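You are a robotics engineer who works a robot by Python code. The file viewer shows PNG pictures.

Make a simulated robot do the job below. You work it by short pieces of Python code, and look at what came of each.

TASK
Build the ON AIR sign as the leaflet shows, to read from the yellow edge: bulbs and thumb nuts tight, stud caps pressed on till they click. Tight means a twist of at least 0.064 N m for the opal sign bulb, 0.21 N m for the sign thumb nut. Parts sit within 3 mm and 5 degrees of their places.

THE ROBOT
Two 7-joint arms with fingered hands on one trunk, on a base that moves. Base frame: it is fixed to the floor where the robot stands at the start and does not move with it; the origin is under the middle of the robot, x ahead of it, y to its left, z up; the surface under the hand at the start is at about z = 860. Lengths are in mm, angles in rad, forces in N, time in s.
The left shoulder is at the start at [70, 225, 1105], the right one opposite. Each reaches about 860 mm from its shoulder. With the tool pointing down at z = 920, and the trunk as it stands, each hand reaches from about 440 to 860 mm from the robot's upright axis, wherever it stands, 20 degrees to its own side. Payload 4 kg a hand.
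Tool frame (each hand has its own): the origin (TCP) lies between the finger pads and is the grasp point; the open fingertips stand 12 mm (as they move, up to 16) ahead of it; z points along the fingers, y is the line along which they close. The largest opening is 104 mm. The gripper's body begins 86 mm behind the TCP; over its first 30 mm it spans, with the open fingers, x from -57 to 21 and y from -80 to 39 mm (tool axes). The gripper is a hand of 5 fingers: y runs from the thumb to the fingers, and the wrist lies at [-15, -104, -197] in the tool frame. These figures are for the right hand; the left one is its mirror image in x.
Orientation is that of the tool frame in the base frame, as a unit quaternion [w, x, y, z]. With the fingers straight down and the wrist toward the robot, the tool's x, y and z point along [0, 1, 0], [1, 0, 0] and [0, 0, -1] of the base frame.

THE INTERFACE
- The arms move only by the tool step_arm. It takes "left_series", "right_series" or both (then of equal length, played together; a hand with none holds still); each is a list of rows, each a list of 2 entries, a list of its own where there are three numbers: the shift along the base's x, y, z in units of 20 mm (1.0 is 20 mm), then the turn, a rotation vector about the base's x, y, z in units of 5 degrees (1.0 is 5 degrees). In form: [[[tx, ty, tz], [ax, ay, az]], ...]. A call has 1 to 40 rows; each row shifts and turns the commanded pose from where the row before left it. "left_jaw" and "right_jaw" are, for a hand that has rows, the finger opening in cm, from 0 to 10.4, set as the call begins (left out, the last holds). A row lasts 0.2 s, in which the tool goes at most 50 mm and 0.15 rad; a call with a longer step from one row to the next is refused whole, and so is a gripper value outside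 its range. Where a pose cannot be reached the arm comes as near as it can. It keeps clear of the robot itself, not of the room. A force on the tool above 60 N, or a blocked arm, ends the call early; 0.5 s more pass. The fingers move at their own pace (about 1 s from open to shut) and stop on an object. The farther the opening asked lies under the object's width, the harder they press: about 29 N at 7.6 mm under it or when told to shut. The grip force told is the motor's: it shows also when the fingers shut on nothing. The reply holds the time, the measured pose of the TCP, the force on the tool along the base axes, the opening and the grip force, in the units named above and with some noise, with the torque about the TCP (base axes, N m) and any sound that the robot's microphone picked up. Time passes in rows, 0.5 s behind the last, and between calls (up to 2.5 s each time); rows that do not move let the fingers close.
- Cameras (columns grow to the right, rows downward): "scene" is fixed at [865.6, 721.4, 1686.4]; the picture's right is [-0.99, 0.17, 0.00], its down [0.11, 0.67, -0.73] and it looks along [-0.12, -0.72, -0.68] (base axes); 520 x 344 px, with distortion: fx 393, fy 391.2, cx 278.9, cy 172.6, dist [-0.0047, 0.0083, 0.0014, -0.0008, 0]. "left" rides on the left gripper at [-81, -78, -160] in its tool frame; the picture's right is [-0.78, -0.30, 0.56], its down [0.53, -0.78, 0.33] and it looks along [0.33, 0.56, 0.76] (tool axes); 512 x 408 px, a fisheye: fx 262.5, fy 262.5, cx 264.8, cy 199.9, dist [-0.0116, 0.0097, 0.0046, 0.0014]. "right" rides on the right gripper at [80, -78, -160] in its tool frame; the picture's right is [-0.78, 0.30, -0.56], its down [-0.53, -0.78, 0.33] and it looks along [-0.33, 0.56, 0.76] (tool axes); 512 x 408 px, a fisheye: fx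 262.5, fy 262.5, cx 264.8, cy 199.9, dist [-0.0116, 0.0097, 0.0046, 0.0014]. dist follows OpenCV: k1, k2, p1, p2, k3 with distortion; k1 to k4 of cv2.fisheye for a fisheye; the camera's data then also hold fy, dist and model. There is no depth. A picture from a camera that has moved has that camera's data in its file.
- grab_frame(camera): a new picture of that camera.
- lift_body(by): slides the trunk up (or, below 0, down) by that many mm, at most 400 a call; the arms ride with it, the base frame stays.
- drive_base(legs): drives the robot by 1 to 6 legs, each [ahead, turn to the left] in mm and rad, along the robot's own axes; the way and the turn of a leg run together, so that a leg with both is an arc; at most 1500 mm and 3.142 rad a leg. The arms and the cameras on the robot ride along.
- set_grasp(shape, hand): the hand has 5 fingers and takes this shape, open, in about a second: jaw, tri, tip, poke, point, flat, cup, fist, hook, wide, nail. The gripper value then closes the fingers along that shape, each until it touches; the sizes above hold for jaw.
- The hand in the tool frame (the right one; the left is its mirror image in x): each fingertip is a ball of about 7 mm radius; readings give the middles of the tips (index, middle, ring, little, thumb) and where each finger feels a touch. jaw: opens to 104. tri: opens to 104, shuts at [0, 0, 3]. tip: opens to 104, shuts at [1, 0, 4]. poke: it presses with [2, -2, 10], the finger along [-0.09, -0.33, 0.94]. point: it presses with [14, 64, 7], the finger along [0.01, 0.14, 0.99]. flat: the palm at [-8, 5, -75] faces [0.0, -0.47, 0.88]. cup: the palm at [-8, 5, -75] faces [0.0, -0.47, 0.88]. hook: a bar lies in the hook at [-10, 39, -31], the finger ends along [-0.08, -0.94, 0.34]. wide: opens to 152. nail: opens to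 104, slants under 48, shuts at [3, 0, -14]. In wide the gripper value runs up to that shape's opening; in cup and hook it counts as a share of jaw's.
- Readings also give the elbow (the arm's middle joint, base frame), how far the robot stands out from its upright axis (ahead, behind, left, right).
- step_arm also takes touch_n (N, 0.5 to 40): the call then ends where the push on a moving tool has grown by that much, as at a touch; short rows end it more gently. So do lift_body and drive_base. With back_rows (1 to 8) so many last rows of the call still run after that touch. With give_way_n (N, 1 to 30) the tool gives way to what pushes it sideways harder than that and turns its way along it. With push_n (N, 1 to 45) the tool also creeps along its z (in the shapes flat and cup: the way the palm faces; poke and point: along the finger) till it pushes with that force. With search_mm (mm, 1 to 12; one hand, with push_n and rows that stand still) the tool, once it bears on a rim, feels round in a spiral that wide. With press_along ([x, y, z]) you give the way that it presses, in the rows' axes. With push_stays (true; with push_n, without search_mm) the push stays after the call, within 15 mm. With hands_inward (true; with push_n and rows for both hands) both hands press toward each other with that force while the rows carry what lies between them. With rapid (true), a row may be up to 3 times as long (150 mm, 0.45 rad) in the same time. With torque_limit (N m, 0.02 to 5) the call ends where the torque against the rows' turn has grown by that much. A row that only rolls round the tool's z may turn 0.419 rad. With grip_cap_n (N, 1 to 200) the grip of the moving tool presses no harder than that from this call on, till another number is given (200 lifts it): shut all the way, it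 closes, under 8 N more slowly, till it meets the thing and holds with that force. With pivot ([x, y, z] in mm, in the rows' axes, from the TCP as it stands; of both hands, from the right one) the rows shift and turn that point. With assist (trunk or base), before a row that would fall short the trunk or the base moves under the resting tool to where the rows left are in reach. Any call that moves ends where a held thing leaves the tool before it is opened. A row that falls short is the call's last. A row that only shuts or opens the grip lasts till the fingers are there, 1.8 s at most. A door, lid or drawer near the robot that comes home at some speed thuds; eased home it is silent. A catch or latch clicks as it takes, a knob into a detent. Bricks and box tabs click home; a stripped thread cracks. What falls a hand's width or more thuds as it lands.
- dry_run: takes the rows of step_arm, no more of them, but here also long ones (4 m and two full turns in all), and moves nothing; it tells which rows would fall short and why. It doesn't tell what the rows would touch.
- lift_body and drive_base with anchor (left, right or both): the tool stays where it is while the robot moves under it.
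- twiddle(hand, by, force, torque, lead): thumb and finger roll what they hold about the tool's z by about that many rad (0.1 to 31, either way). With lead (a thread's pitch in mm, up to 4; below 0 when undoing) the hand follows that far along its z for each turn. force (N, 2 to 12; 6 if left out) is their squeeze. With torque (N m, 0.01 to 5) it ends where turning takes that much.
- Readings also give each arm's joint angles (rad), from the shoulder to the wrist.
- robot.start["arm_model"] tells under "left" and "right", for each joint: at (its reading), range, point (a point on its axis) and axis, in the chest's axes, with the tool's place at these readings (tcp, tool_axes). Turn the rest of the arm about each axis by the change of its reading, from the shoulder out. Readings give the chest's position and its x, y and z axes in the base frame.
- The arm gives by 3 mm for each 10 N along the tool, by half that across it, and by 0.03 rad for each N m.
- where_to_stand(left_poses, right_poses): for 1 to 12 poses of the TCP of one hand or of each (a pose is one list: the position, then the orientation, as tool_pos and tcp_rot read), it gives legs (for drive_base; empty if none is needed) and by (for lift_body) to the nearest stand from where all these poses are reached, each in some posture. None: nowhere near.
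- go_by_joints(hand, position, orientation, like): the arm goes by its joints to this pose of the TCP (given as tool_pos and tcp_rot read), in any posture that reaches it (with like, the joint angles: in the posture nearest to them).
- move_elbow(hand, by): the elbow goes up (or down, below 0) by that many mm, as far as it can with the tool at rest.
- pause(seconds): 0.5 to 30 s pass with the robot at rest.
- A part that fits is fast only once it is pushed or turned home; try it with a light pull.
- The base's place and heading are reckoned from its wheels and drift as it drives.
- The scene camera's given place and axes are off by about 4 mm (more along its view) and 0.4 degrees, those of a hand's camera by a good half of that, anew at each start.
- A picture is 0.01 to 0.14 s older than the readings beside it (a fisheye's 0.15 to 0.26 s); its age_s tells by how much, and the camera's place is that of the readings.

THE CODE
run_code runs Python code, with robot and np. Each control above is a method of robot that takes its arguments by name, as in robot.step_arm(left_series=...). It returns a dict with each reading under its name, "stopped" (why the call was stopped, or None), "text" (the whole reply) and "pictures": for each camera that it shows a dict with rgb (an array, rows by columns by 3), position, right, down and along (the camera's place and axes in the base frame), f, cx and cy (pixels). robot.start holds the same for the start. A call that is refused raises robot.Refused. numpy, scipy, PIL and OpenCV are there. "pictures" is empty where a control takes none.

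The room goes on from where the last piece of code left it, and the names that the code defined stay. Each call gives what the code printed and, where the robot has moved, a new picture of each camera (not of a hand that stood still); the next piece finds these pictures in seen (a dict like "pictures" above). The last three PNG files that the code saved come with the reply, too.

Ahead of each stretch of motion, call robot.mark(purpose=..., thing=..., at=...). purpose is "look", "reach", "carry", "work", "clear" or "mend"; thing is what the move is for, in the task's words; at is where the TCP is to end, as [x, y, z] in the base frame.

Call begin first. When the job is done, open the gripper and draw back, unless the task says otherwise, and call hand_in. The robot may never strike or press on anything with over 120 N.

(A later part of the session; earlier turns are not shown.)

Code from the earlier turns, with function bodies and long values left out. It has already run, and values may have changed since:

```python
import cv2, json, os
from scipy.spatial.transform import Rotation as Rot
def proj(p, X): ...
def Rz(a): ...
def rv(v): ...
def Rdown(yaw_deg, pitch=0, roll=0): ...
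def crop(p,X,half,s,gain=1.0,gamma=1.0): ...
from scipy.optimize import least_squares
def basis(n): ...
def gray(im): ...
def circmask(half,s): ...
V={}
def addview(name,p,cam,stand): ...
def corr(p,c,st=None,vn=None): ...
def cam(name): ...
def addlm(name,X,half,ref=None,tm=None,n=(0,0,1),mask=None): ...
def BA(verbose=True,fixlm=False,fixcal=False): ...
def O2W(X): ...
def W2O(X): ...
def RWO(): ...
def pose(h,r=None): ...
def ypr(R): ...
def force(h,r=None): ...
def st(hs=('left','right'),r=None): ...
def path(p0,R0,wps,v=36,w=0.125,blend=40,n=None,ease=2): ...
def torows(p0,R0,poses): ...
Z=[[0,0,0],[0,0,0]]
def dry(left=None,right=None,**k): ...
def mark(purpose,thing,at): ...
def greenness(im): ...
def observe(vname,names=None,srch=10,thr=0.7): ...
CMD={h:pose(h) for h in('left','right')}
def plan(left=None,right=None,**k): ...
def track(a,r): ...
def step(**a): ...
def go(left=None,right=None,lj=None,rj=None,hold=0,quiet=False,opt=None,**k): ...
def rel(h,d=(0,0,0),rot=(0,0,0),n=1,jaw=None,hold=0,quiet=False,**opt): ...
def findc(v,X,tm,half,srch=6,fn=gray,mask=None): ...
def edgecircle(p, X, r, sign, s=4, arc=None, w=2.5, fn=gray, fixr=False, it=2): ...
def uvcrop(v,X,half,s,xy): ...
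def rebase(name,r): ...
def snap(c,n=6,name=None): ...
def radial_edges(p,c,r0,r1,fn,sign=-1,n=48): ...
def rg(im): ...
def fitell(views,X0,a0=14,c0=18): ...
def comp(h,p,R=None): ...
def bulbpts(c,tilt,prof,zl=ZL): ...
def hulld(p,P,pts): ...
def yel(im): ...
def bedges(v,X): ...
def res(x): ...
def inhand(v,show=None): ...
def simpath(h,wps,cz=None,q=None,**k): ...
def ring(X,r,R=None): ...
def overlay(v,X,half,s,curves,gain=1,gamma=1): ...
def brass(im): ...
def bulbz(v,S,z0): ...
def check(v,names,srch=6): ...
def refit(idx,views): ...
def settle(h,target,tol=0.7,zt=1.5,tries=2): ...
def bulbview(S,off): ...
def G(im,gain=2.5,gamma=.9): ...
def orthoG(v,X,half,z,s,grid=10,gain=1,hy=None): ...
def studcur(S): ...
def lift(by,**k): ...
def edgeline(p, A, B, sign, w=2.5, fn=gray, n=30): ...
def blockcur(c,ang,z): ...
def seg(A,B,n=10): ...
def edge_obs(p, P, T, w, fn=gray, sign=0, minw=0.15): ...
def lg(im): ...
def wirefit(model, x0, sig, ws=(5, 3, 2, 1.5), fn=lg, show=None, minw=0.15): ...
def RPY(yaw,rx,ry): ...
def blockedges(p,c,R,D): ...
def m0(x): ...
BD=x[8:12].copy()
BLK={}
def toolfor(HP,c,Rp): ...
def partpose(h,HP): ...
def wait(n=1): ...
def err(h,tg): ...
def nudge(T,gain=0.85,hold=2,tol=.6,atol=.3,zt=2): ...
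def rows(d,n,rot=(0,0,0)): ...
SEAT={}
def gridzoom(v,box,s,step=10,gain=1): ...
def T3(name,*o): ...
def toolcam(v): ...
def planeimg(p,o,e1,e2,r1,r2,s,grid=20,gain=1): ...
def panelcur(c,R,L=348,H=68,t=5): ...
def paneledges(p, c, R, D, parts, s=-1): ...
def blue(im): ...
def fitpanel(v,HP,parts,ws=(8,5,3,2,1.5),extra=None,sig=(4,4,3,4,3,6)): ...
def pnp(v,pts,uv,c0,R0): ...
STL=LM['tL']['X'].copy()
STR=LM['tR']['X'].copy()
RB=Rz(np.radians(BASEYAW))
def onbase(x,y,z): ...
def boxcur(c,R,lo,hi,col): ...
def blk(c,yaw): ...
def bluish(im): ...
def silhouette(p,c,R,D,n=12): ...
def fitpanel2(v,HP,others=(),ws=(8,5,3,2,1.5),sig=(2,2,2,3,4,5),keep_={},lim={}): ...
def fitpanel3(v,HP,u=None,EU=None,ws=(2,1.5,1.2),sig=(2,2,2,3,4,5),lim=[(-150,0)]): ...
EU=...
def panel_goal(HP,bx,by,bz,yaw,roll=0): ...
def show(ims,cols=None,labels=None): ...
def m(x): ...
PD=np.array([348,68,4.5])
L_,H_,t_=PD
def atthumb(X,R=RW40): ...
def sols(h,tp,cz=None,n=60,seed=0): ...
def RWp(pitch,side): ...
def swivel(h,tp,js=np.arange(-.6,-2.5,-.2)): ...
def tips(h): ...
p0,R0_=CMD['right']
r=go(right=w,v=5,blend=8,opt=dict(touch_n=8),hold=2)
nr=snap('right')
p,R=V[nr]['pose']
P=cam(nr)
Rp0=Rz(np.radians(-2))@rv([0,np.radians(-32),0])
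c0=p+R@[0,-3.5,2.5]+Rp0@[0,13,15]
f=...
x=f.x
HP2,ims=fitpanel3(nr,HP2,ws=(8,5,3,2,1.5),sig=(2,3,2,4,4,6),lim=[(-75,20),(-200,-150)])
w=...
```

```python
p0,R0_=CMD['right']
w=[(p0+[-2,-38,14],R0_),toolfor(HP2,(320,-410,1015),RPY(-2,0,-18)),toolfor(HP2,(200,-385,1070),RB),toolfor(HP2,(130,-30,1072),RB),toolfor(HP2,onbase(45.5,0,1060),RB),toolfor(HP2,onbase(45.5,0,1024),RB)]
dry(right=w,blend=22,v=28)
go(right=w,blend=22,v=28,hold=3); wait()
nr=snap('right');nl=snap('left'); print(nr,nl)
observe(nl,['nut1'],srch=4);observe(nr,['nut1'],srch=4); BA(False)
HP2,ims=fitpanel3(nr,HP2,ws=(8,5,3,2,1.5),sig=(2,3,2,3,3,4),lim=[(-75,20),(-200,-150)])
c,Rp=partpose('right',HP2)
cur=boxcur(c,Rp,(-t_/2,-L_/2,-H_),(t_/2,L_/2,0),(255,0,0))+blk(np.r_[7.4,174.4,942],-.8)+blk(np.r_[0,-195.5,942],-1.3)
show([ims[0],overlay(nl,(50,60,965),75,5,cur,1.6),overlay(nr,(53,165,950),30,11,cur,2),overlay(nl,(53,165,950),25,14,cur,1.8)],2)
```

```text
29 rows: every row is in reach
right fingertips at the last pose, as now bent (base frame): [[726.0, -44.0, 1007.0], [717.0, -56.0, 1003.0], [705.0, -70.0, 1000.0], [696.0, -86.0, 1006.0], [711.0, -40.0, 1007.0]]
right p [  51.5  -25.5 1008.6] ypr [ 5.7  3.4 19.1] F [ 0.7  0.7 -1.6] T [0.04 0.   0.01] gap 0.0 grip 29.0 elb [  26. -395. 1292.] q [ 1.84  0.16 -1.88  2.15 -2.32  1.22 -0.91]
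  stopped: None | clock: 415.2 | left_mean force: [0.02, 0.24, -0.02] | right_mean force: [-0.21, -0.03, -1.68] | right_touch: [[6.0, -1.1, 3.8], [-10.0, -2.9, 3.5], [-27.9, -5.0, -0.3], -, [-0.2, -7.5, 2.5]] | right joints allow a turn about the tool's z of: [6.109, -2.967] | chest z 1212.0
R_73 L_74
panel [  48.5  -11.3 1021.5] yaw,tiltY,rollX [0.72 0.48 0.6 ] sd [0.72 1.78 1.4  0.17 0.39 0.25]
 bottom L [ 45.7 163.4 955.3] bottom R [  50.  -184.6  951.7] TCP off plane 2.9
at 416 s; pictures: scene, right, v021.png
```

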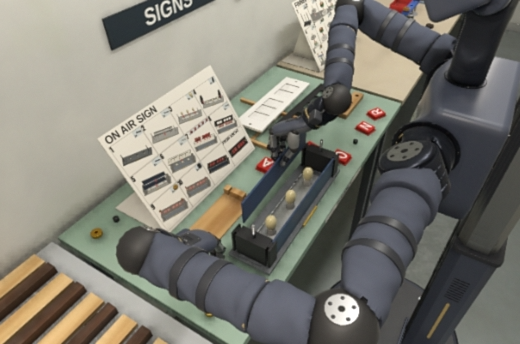

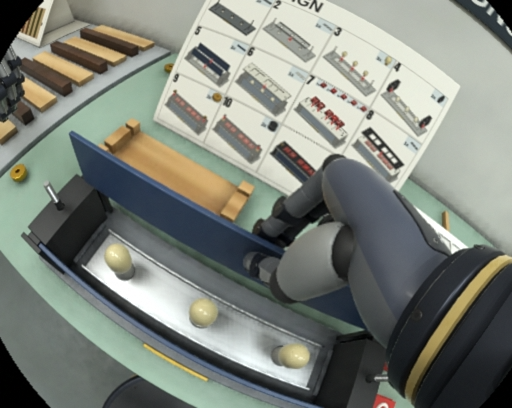

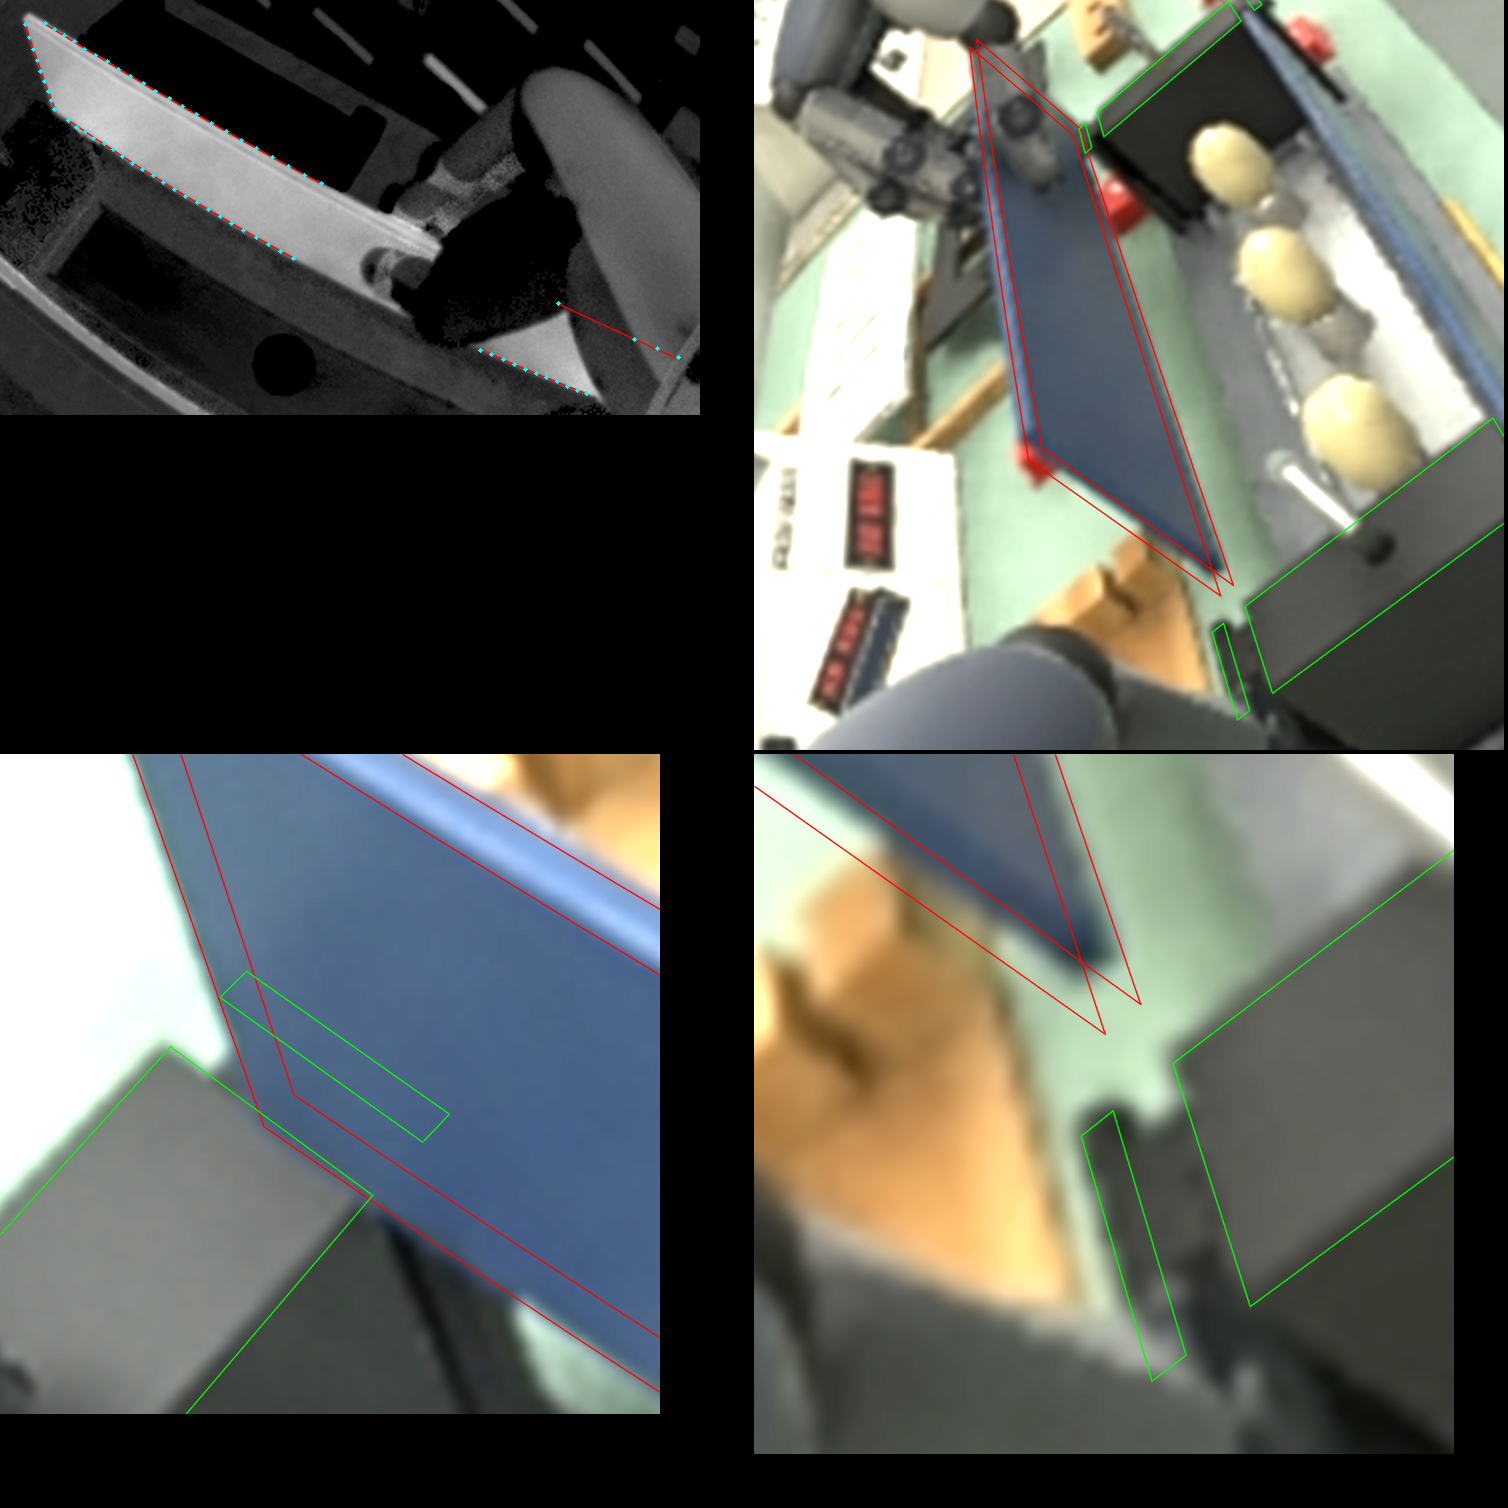

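```python
print([ (np.round(E[0],1),np.round(E[-1],1),len(E)) for E in EU])
st('right'); st('left')
```

```text
[(array([ -2.3, 169.2,   0. ]), array([-2.3,  0. ,  0. ]), 16), (array([  2.3, 169.2,   0. ]), array([ 2.3, 90. ,  0. ]), 8), (array([ -2.3, 173.2,  -4. ]), array([ -2.3, 173.2, -63.9]), 12), (array([  2.3, 173.2,  -4. ]), array([  2.3, 173.2, -63.9]), 12)]
right p [  51.3  -25.4 1008.7] ypr [ 5.7  3.4 19.1] F [-0.2 -0.  -0.9] T [-0.02 -0.01  0.01] gap 0.0 grip 28.9 elb [  26. -395. 1292.] q [ 1.84  0.16 -1.88  2.15 -2.32  1.22 -0.91]
  stopped: None | clock: 415.7 | left_mean force: [0.01, 0.07, 0.1] | right_mean force: [0.3, -0.05, -1.35] | right_touch: [[6.0, -0.5, 4.0], [-10.1, -2.9, 2.9], [-28.1, -4.7, 0.2], -, [0.0, -6.9, 1.8]] | chest z 1212.0
left p [  18.   335.6 1000.1] ypr [-89.9   0.4   0. ] F [-0.4  0.6  0.8] T [ 0.01  0.02 -0.01] gap 51.5 grip 0.1 elb [-275.  424. 1221.] q [ 1.04  1.63 -1.11  1.61  2.25 -1.5  -1.61]
  stopped: None | clock: 415.7 | left_mean force: [0.01, 0.07, 0.1] | right_mean force: [0.3, -0.05, -1.35] | right_touch: [[6.0, -0.5, 4.0], [-10.1, -2.9, 2.9], [-28.1, -4.7, 0.2], -, [0.0, -6.9, 1.8]] | chest z 1212.0
at 416 s; pictures: none, as the robot has not moved
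```

```python
nr=snap('right'); nl=snap('left')
hx,hy=t_/2,L_/2
EU=[seg(np.array([hx,hy-5,0]),np.array([hx,60,0]),12),seg(np.array([-hx,hy-5,-H_]),np.array([-hx,0,-H_]),16),seg(np.array([-hx,hy,-4.]),np.array([-hx,hy,-H_+4]),12),seg(np.array([hx,hy,-4.]),np.array([hx,hy,-H_+4]),12)]
c,Rp=partpose('right',HP2)
a=overlay(nl,c+Rp@[0,120,-34],110,4,boxcur(c,Rp,[-hx,-hy,-H_],[hx,hy,0],(255,0,0)))
b=crop(cam(nl),c+Rp@[0,120,-34],110,4)
show([a,b,cv2.resize(cam(nr)['rgb'],None,fx=2,fy=2)],2)
```

```text
at 416 s; pictures: none, as the robot has not moved
```

View /workdir/runs/start0/v022.png

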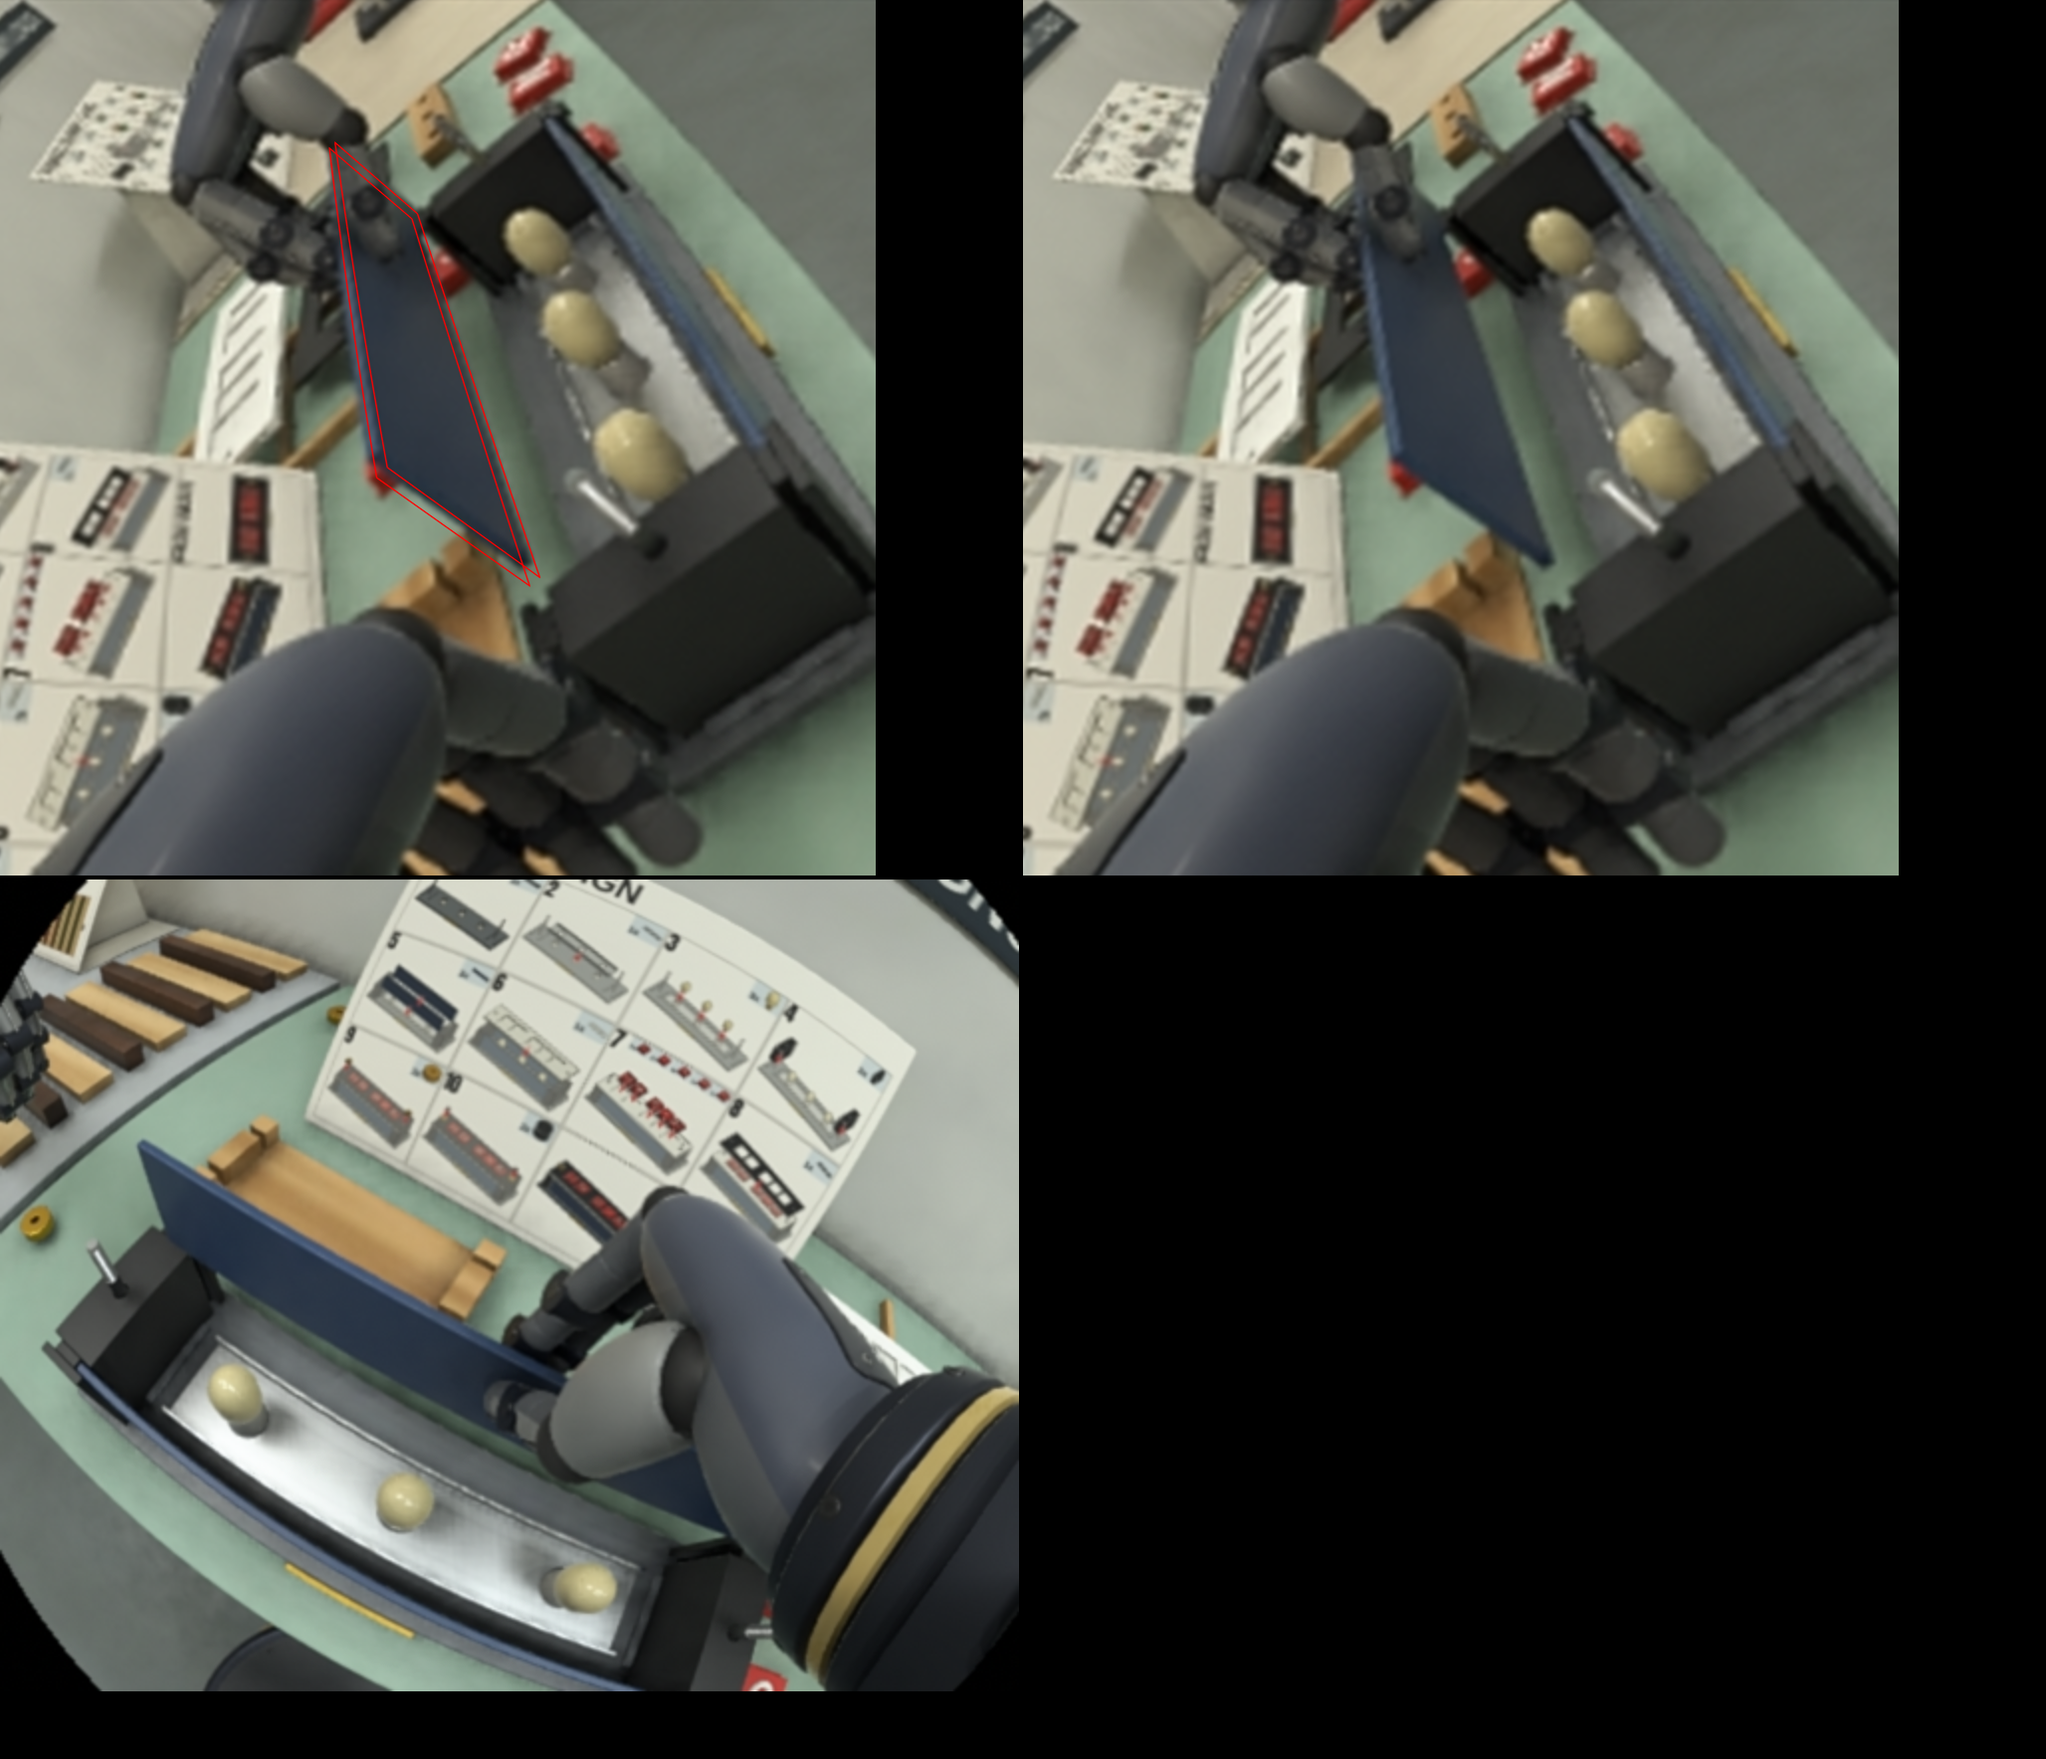

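```python
import os,glob
def fitpanel4(v,HP,u,EU,ws=(2,1.5,1.2),sig=(4,4,4,3,4,5),lim=[(-150,0)],x0=None):
    p,R=V[v]['pose']; c0=p+R@HP[0]; R0=R@HP[1]
    def ps(x): Q=rv(np.radians([x[4],x[5],x[3]])); return p+Q@(c0-p)+x[:3],Q@R0
    def bl(v_):
        P=dict(cam(v_)); P['rgb']=np.repeat(np.clip(bluish(P['rgb'])*2,0,255).astype(np.uint8)[...,None],3,2); return P
    P=bl(v); EL=[]
    for E in silhouette(P,c0,R0,PD):
        ok=np.ones(len(E),bool)
        for a,b in lim: ok&=~((E[:,1]>a)&(E[:,1]<b))
        if abs(E[0,2])<.1 and abs(E[-1,2])<.1: ok&=E[:,1]>0
        idx=np.where(ok)[0]
        for g in np.split(idx,np.where(np.diff(idx)>1)[0]+1):
            if len(g)>=4: EL.append((P,E[g]))
    Q_=cam(u); EL+=[(Q_,E) for E in EU]
    m=lambda x:[(P,E@ps(x)[1].T+ps(x)[0]) for P,E in EL]
    x,sd,ims=wirefit(m,np.zeros(6) if x0 is None else x0,sig,fn=gray,ws=ws,show=700,minw=.3); c,Rp=ps(x)
    print('panel',np.round(c,1),'yaw,tiltY,rollX',np.round(Rot.from_matrix(Rp).as_euler('ZYX',degrees=True),2),'sd',np.round(sd,2))
    print(' bottom L',np.round(c+Rp@[0,L_/2,-H_],1),'bottom R',np.round(c+Rp@[0,-L_/2,-H_],1),'TCP off plane',round((p-c)@Rp[:,0],1))
    return (R.T@(c-p),R.T@Rp),ims
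EU=[seg(np.array([hx,hy-5,0]),np.array([hx,40,0]),14),seg(np.array([-hx,hy-5,-H_]),np.array([-hx,-60,-H_]),20),seg(np.array([hx,hy,-12.]),np.array([hx,hy,-H_+4]),12)]
HP2b,ims=fitpanel4(nr,HP2,nl,EU,ws=(6,4,2.5,1.5),lim=[(-75,20),(-200,-150)])
show(ims,2)
```

```text
panel [  47.4  -15.4 1024. ] yaw,tiltY,rollX [0.94 0.03 1.3 ] sd [0.51 0.29 1.11 0.15 0.37 0.13]
 bottom L [ 44.4 160.  960. ] bottom R [  50.2 -187.8  952.1] TCP off plane 3.8
at 416 s; pictures: v023.png
```

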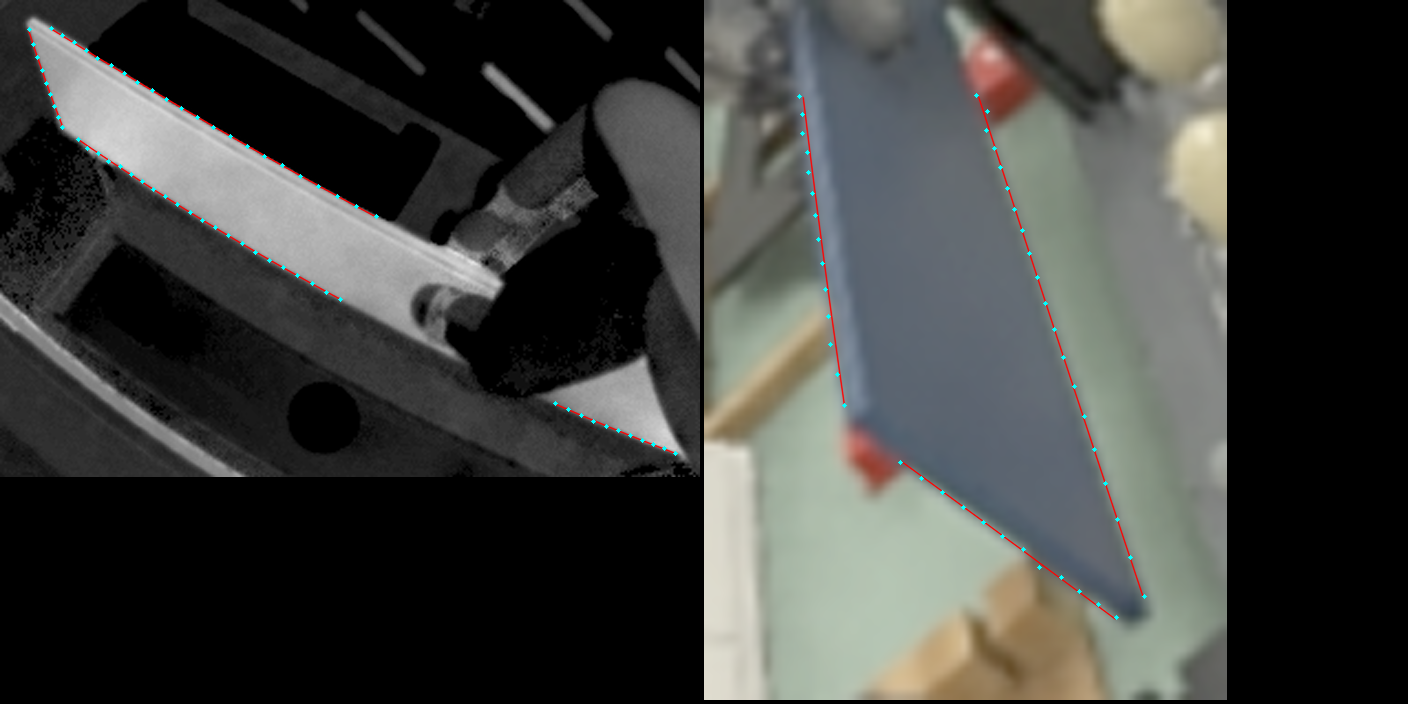

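```python
print(BD, BLK, SEAT)
HP2=HP2b
tg=panel_goal(HP2,49.0,-11.3,948,-1.2); print(err('right',tg), ypr(tg[1]))
```

```text
[41.70288467 16.60060766 53.73306093 69.67393925] {'left': (array([ -1.33625413,   0.25008395, -10.19294909]), array([[ 0.99816548, -0.0574001 , -0.01925899],
       [-0.05749711, -0.99833543, -0.00452137],
       [-0.0189674 ,  0.00562041, -0.99980431]])), 'right': (array([  0.53829625,   0.1113662 , -12.71666584]), array([[ 0.99892058,  0.04642919,  0.00141487],
       [ 0.04642782, -0.99892116,  0.00098807],
       [ 0.00145922, -0.00092132, -0.99999851]]))} {'L': array([  7.88685727, 174.42271535, 942.49645072,  -0.61882302,   0.56907933,   0.17927729]), 'R': array([   0.09807507, -195.42434215,  941.64660531,   -1.5566763 ,    0.36418497,   -0.35109631])}
(array([ 1.26262892,  3.64638042, -7.75646271]), array([-1.30302741, -0.02808746, -2.14180256])) [ 3.68297859  3.29821968 17.81692807]
at 416 s; pictures: none, as the robot has not moved
```

```python
bl_=blk(SEAT['L'][:3],SEAT['L'][3]); br_=blk(SEAT['R'][:3],SEAT['R'][3])
sL=[(ring(np.array(STL),3.6),(255,0,255))]; sR=[(ring(np.array(STR),3.6),(255,0,255))]
ims=[overlay(nl,[20,174,950],55,6,bl_+sL,1.3,.6),overlay(nr,[20,174,950],55,6,bl_+sL,1.3,.6),overlay(nl,[10,-195,950],40,8,br_+sR,1.3,.6),overlay(nr,[20,-195,950],55,6,br_+sR,1.3,.6)]
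show(ims,2)
```

```text
at 416 s; pictures: v024.png
```

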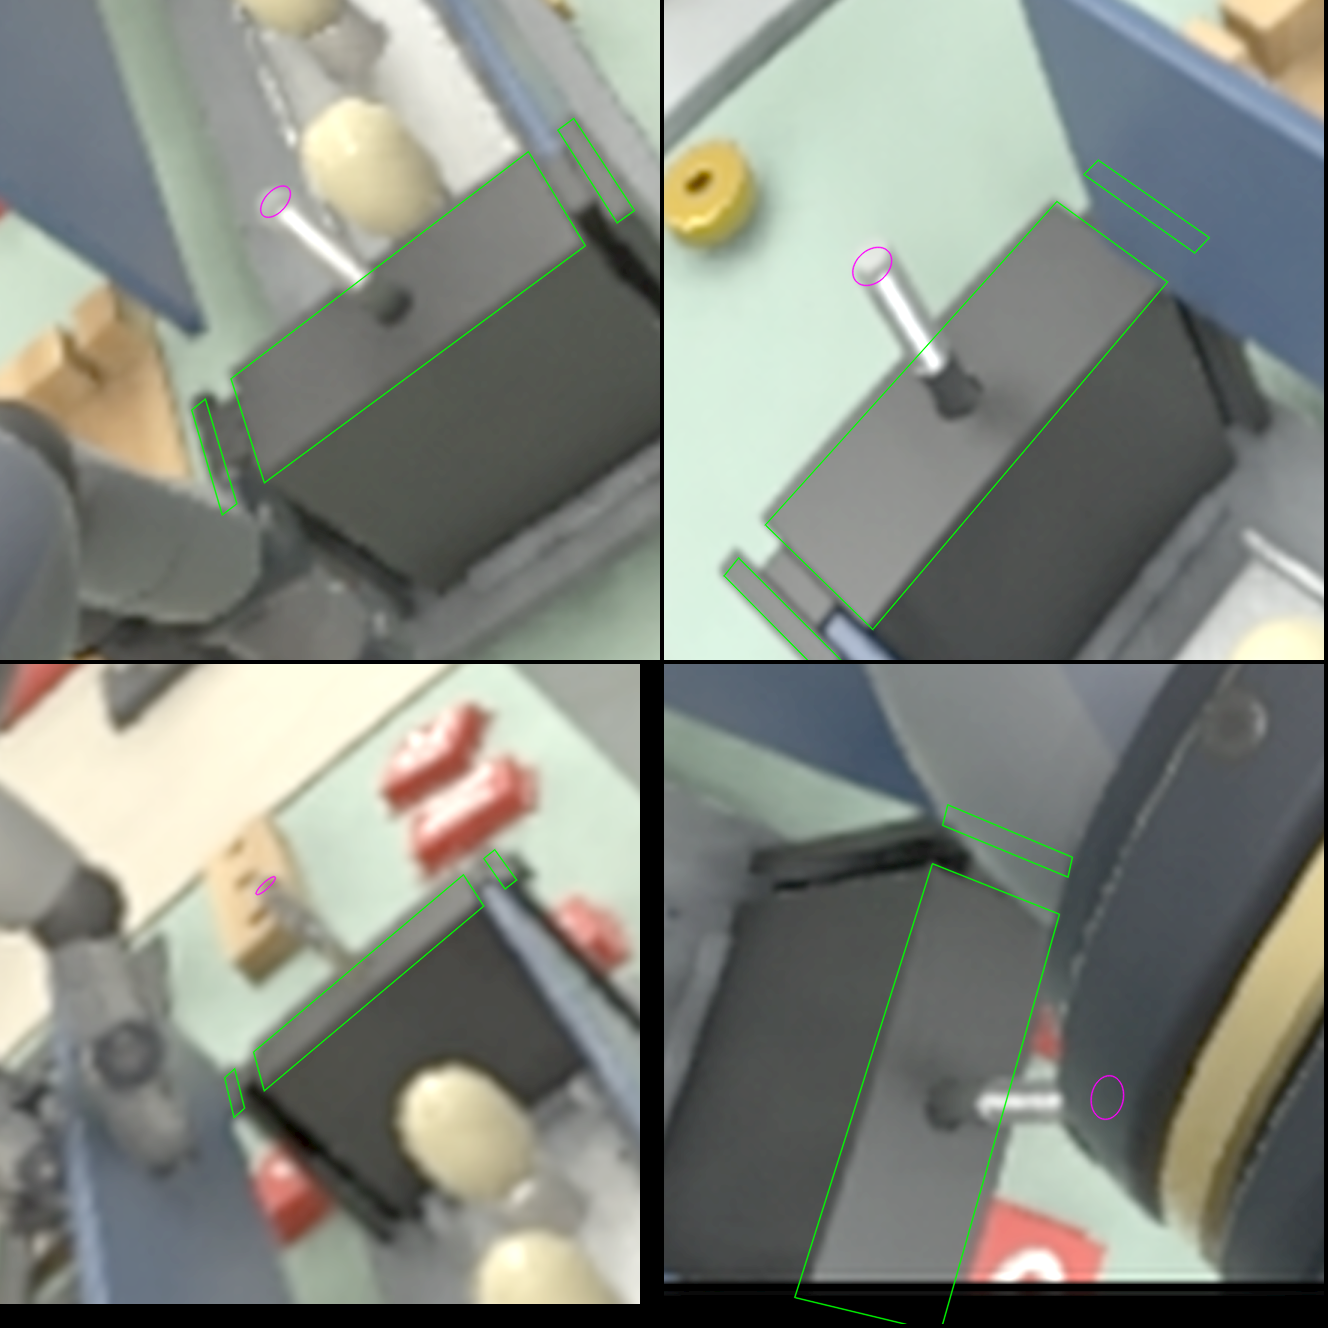

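```python
tg=panel_goal(HP2,49.0,-11.2,948,-1.2)
mark('carry','back side panel',tg[0]+[0,0,-74])
e,w=err('right',tg)
step(right_series=rows(e,2,w)+[Z]*3); wait()
print(err('right',tg))
nr=snap('right'); nl=snap('left')
HP2,ims=fitpanel4(nr,HP2,nl,EU,ws=(3,2,1.5),sig=(2,2,2,2,2,2),lim=[(-75,20),(-200,-150)])
show(ims,2)
```

```text
(array([0.11237516, 0.0957755 , 0.14353729]), array([-0.16993665,  0.0016462 ,  0.06578008]))
panel [  48.   -11.5 1017.1] yaw,tiltY,rollX [-1.4  -0.29  0.03] sd [0.43 0.32 0.93 0.13 0.33 0.12]
 bottom L [ 52.6 162.5 949.2] bottom R [  44.1 -185.4  949. ] TCP off plane 4.6
at 417 s; pictures: scene, right, v025.png
```

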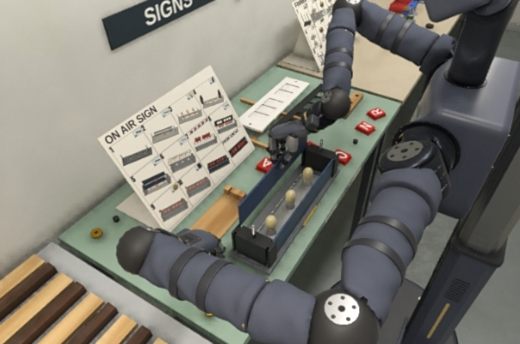

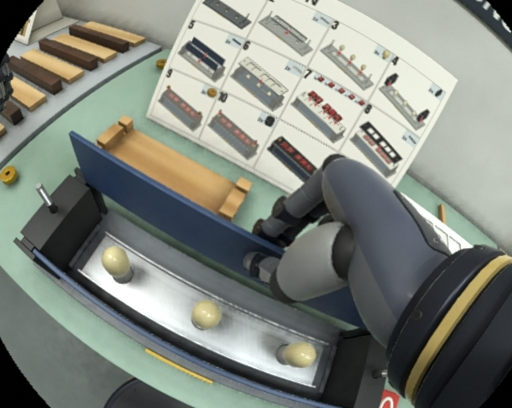

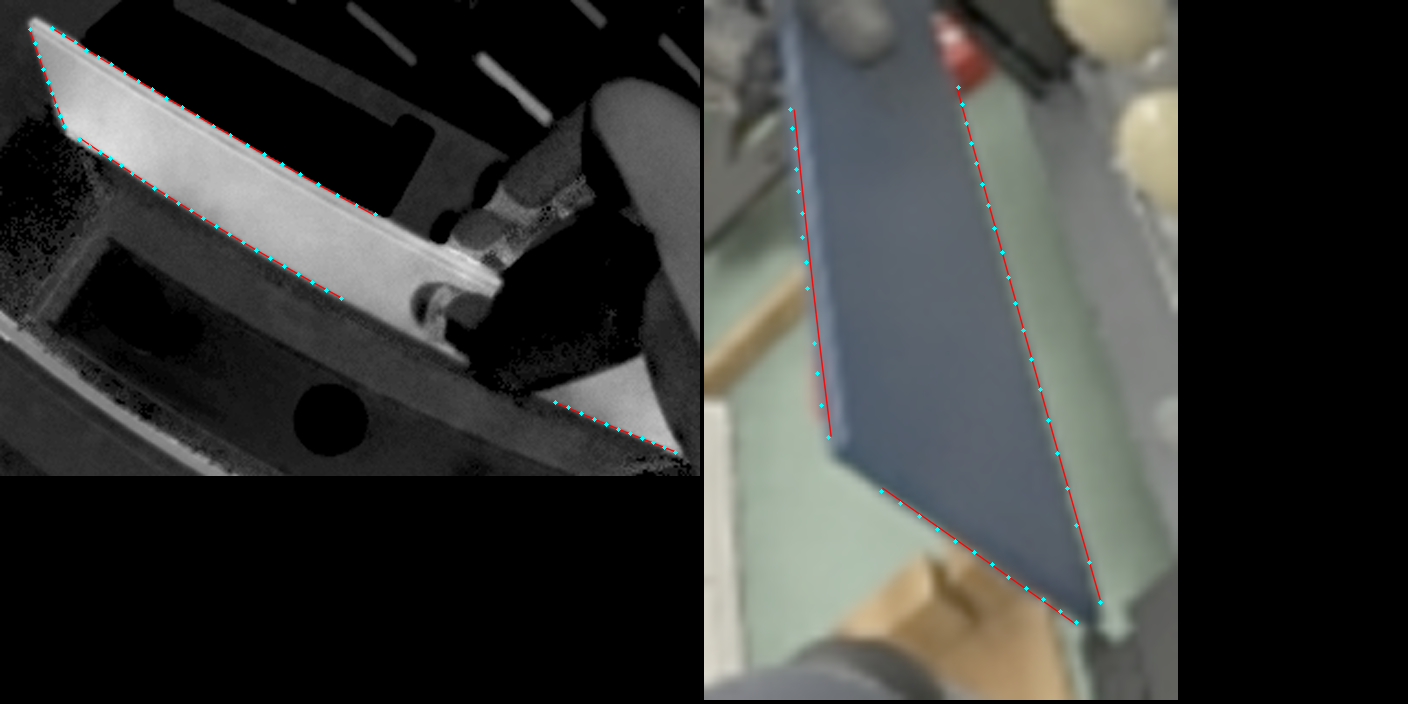

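```python
mark('carry','back side panel',tg[0]+[0,0,-74])
r=step(right_series=rows([0.6,0.2,-2],1,[0,0,0.15])+rows([0,0,-18],6)+[Z],touch_n=2.5); st('right')
c,Rp=partpose('right',HP2); print(np.round(c+Rp@[0,L_/2,-H_],1),np.round(c+Rp@[0,-L_/2,-H_],1))
```

```text
right p [ 52.  -21.1 996.4] ypr [ 3.6  3.4 17.9] F [-0.4 -0.8 -1.6] T [-0.01  0.01  0.  ] gap 0.0 grip 29.2 elb [  29. -379. 1288.] q [ 1.82  0.11 -1.9   2.13 -2.32  1.27 -0.87]
  stopped: stopped in row 4 (right hand): the force on the tool changed by as much as was asked; the commanded pose now lies on the row's line, as far along as the tool got | clock: 418.6 | right_touch: [[5.2, -2.8, 3.7], [-11.6, -3.4, 2.9], [-27.8, -4.5, 0.2], -, [-0.3, -8.6, 2.4]] | right joints allow a turn about the tool's z of: [4.712, -2.967] | stopped in row 4 (right hand): the force on the tool changed by as much as was asked; the commanded pose now lies on the row's line, as far along as the tool got | chest z 1211.9
[ 52.3 163.  944.6] [  43.6 -184.9  944.7]
at 419 s; pictures: scene, right
```

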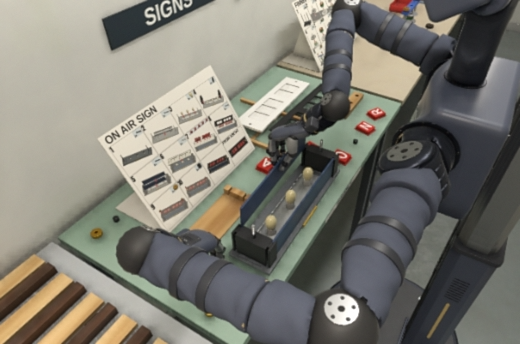

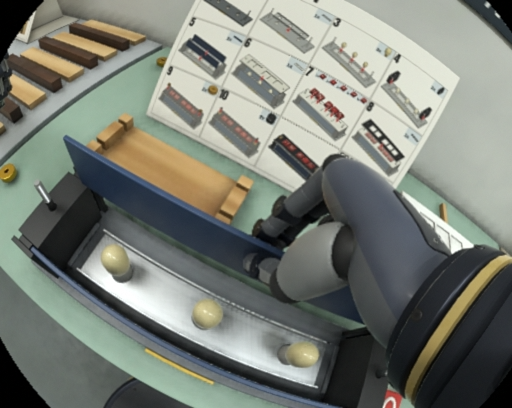

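```python
wait(); st('right')
nr=snap('right'); nl=snap('left')
HP2c,ims=fitpanel4(nr,HP2,nl,EU,ws=(8,6,4,3,2,1.5),sig=(4,4,4,3,3,3),lim=[(-75,20),(-200,-150)])
ims+=[overlay(nl,[50,165,945],35,9,bl_,1.3,.6),overlay(nl,[45,-188,945],25,12,br_,1.3,.6)]
show(ims,2)
```

```text
right p [ 52.1 -21.1 996.5] ypr [ 3.6  3.4 17.9] F [-0.4  0.8 -1. ] T [-0.01 -0.02 -0.01] gap 0.0 grip 28.4 elb [  27. -380. 1285.] q [ 1.82  0.11 -1.9   2.13 -2.32  1.27 -0.87]
  stopped: None | clock: 419.1 | left_mean force: [0.17, 0.31, 0.56] | right_mean force: [0.11, -0.14, -1.46] | right_touch: [[6.0, -1.5, 3.9], [-11.2, -3.2, 2.7], [-27.3, -5.3, -0.5], -, [-0.3, -8.5, 2.8]] | chest z 1212.0
panel [  46.1  -10.5 1012.5] yaw,tiltY,rollX [-0.09 -2.59 -0.  ] sd [0.54 0.32 1.17 0.16 0.41 0.13]
 bottom L [ 49.5 163.5 944.5] bottom R [  48.9 -184.5  944.5] TCP off plane 5.2
at 419 s; pictures: scene, v026.png
```

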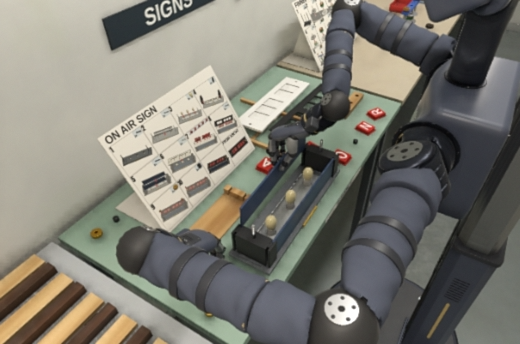

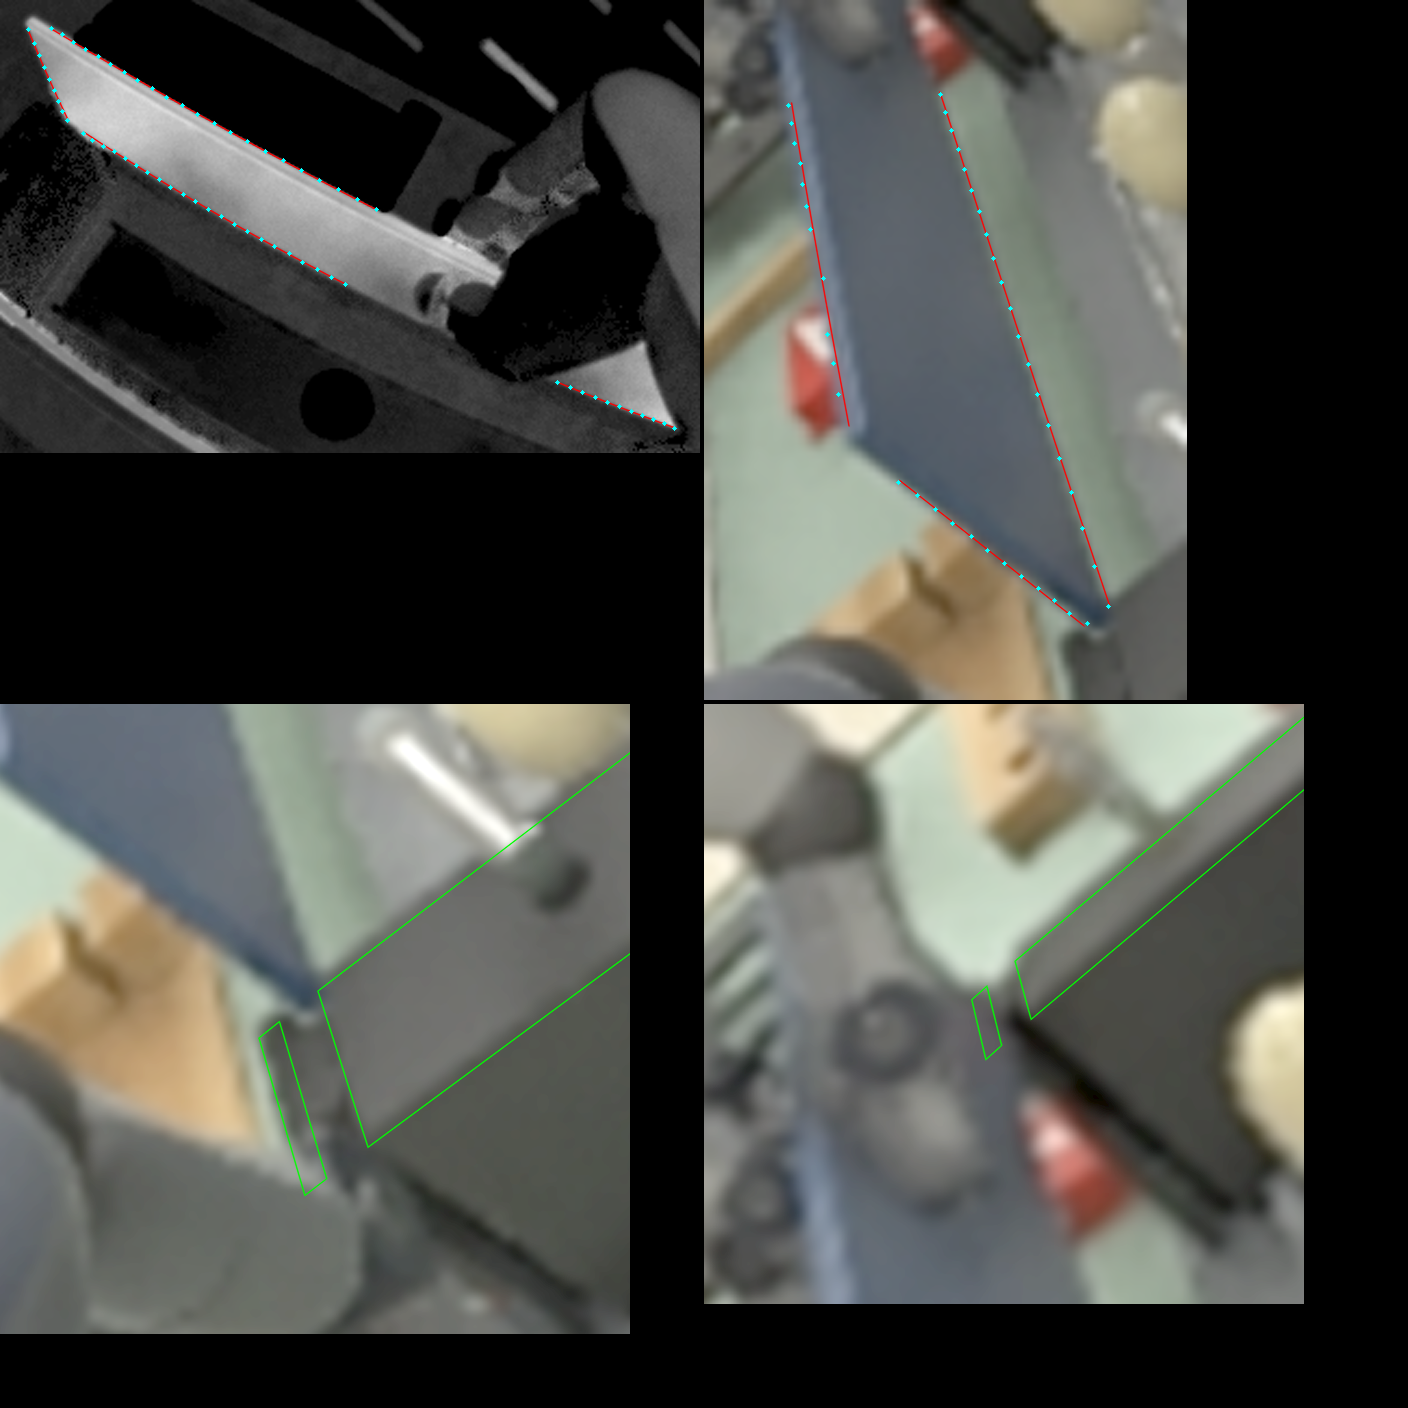

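```python
def bpt(k,P): 
    s=SEAT[k]; return np.array(P,float)@Rz(np.radians(s[3])).T+s[:3]
def bseg(k,a,b,n): return bpt(k,seg(np.array(a,float),np.array(b,float),n))
FIX={'r':[bseg('L',(38,16.6,0),(-38,16.6,0),14),bseg('L',(38,-16.6,0),(-38,-16.6,0),14),bseg('L',(-53.7,14,0),(-53.7,-14,0),6),bseg('L',(41.7,14,0),(41.7,-14,0),6),bseg('R',(38,16.6,0),(-25,16.6,0),12)],
     'l':[bseg('L',(38,16.6,0),(-38,16.6,0),14),bseg('L',(38,-16.6,0),(-38,-16.6,0),14),bseg('L',(53.7,8,0),(53.7,-14,0),6),bseg('L',(41.7,14,0),(41.7,-14,0),6),bseg('L',(-41.7,14,0),(-41.7,-14,0),6),bseg('R',(38,-16.6,0),(-38,-16.6,0),12),bseg('R',(38,16.6,0),(-38,16.6,0),12),bseg('R',(41.7,12,0),(41.7,-12,0),4)]}
def jointfit(v,HP,u,EU,ws=(3,2,1.5),sig=(3,3,3,2,2,2),lim=[(-75,20),(-200,-150)],FIX=FIX):
    p,R=V[v]['pose']; c0=p+R@HP[0]; R0=R@HP[1]
    def ps(x): Q=rv(np.radians([x[4],x[5],x[3]])); return p+Q@(c0-p)+x[:3],Q@R0
    Pg=cam(v); P=dict(Pg); P['rgb']=np.repeat(np.clip(bluish(P['rgb'])*2,0,255).astype(np.uint8)[...,None],3,2); EL=[]
    Pg['rgb']=G(Pg['rgb'],1.3,.6); Q_=dict(cam(u)); Q_['rgb']=G(Q_['rgb'],1.2,.7)
    for E in silhouette(P,c0,R0,PD):
        ok=np.ones(len(E),bool)
        for a,b in lim: ok&=~((E[:,1]>a)&(E[:,1]<b))
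        if abs(E[0,2])<.1 and abs(E[-1,2])<.1: ok&=E[:,1]>0
        idx=np.where(ok)[0]
        for g in np.split(idx,np.where(np.diff(idx)>1)[0]+1):
            if len(g)>=4: EL.append(E[g])
    def cm(X,p_,y): return (X-p_['position'])@rv(np.radians(y[3:])).T+p_['position']+y[:3]
    def m(x):
        c,Rp=ps(x); a,b=x[6:12],x[12:18]
        return [(P,cm(E@Rp.T+c,P,a)) for E in EL]+[(Pg,cm(E,P,a)) for E in FIX['r']]+[(Q_,cm(E@Rp.T+c,Q_,b)) for E in EU]+[(Q_,cm(E,Q_,b)) for E in FIX['l']]
    x,sd,ims=wirefit(m,np.zeros(18),list(sig)+[1,1,1,.25,.25,.25]*2,fn=gray,ws=ws,show=690,minw=.2); c,Rp=ps(x)
    print('panel',np.round(c,1),'yaw,tiltY,rollX',np.round(Rot.from_matrix(Rp).as_euler('ZYX',degrees=True),2),'sd',np.round(sd[:6],2)); print('cams',np.round(x[6:],2))
    print(' bottom L',np.round(c+Rp@[0,L_/2,-H_],1),'bottom R',np.round(c+Rp@[0,-L_/2,-H_],1),'TCP off plane',round((p-c)@Rp[:,0],1))
    return (R.T@(c-p),R.T@Rp),ims
HP2d,ims=jointfit(nr,HP2c,nl,EU)
show(ims,2)
```

```text
panel [  47.4  -11.6 1010.1] yaw,tiltY,rollX [ 0.03 -2.56  0.36] sd [0.72 0.42 1.2  0.22 0.41 0.18]
cams [-0.6   0.39  1.63  0.    0.09  0.03 -0.01  0.04  0.74 -0.13  0.08 -0.02]
 bottom L [ 50.3 162.8 943.3] bottom R [  50.6 -185.2  941.1] TCP off plane 4.1
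at 419 s; pictures: v027.png
```

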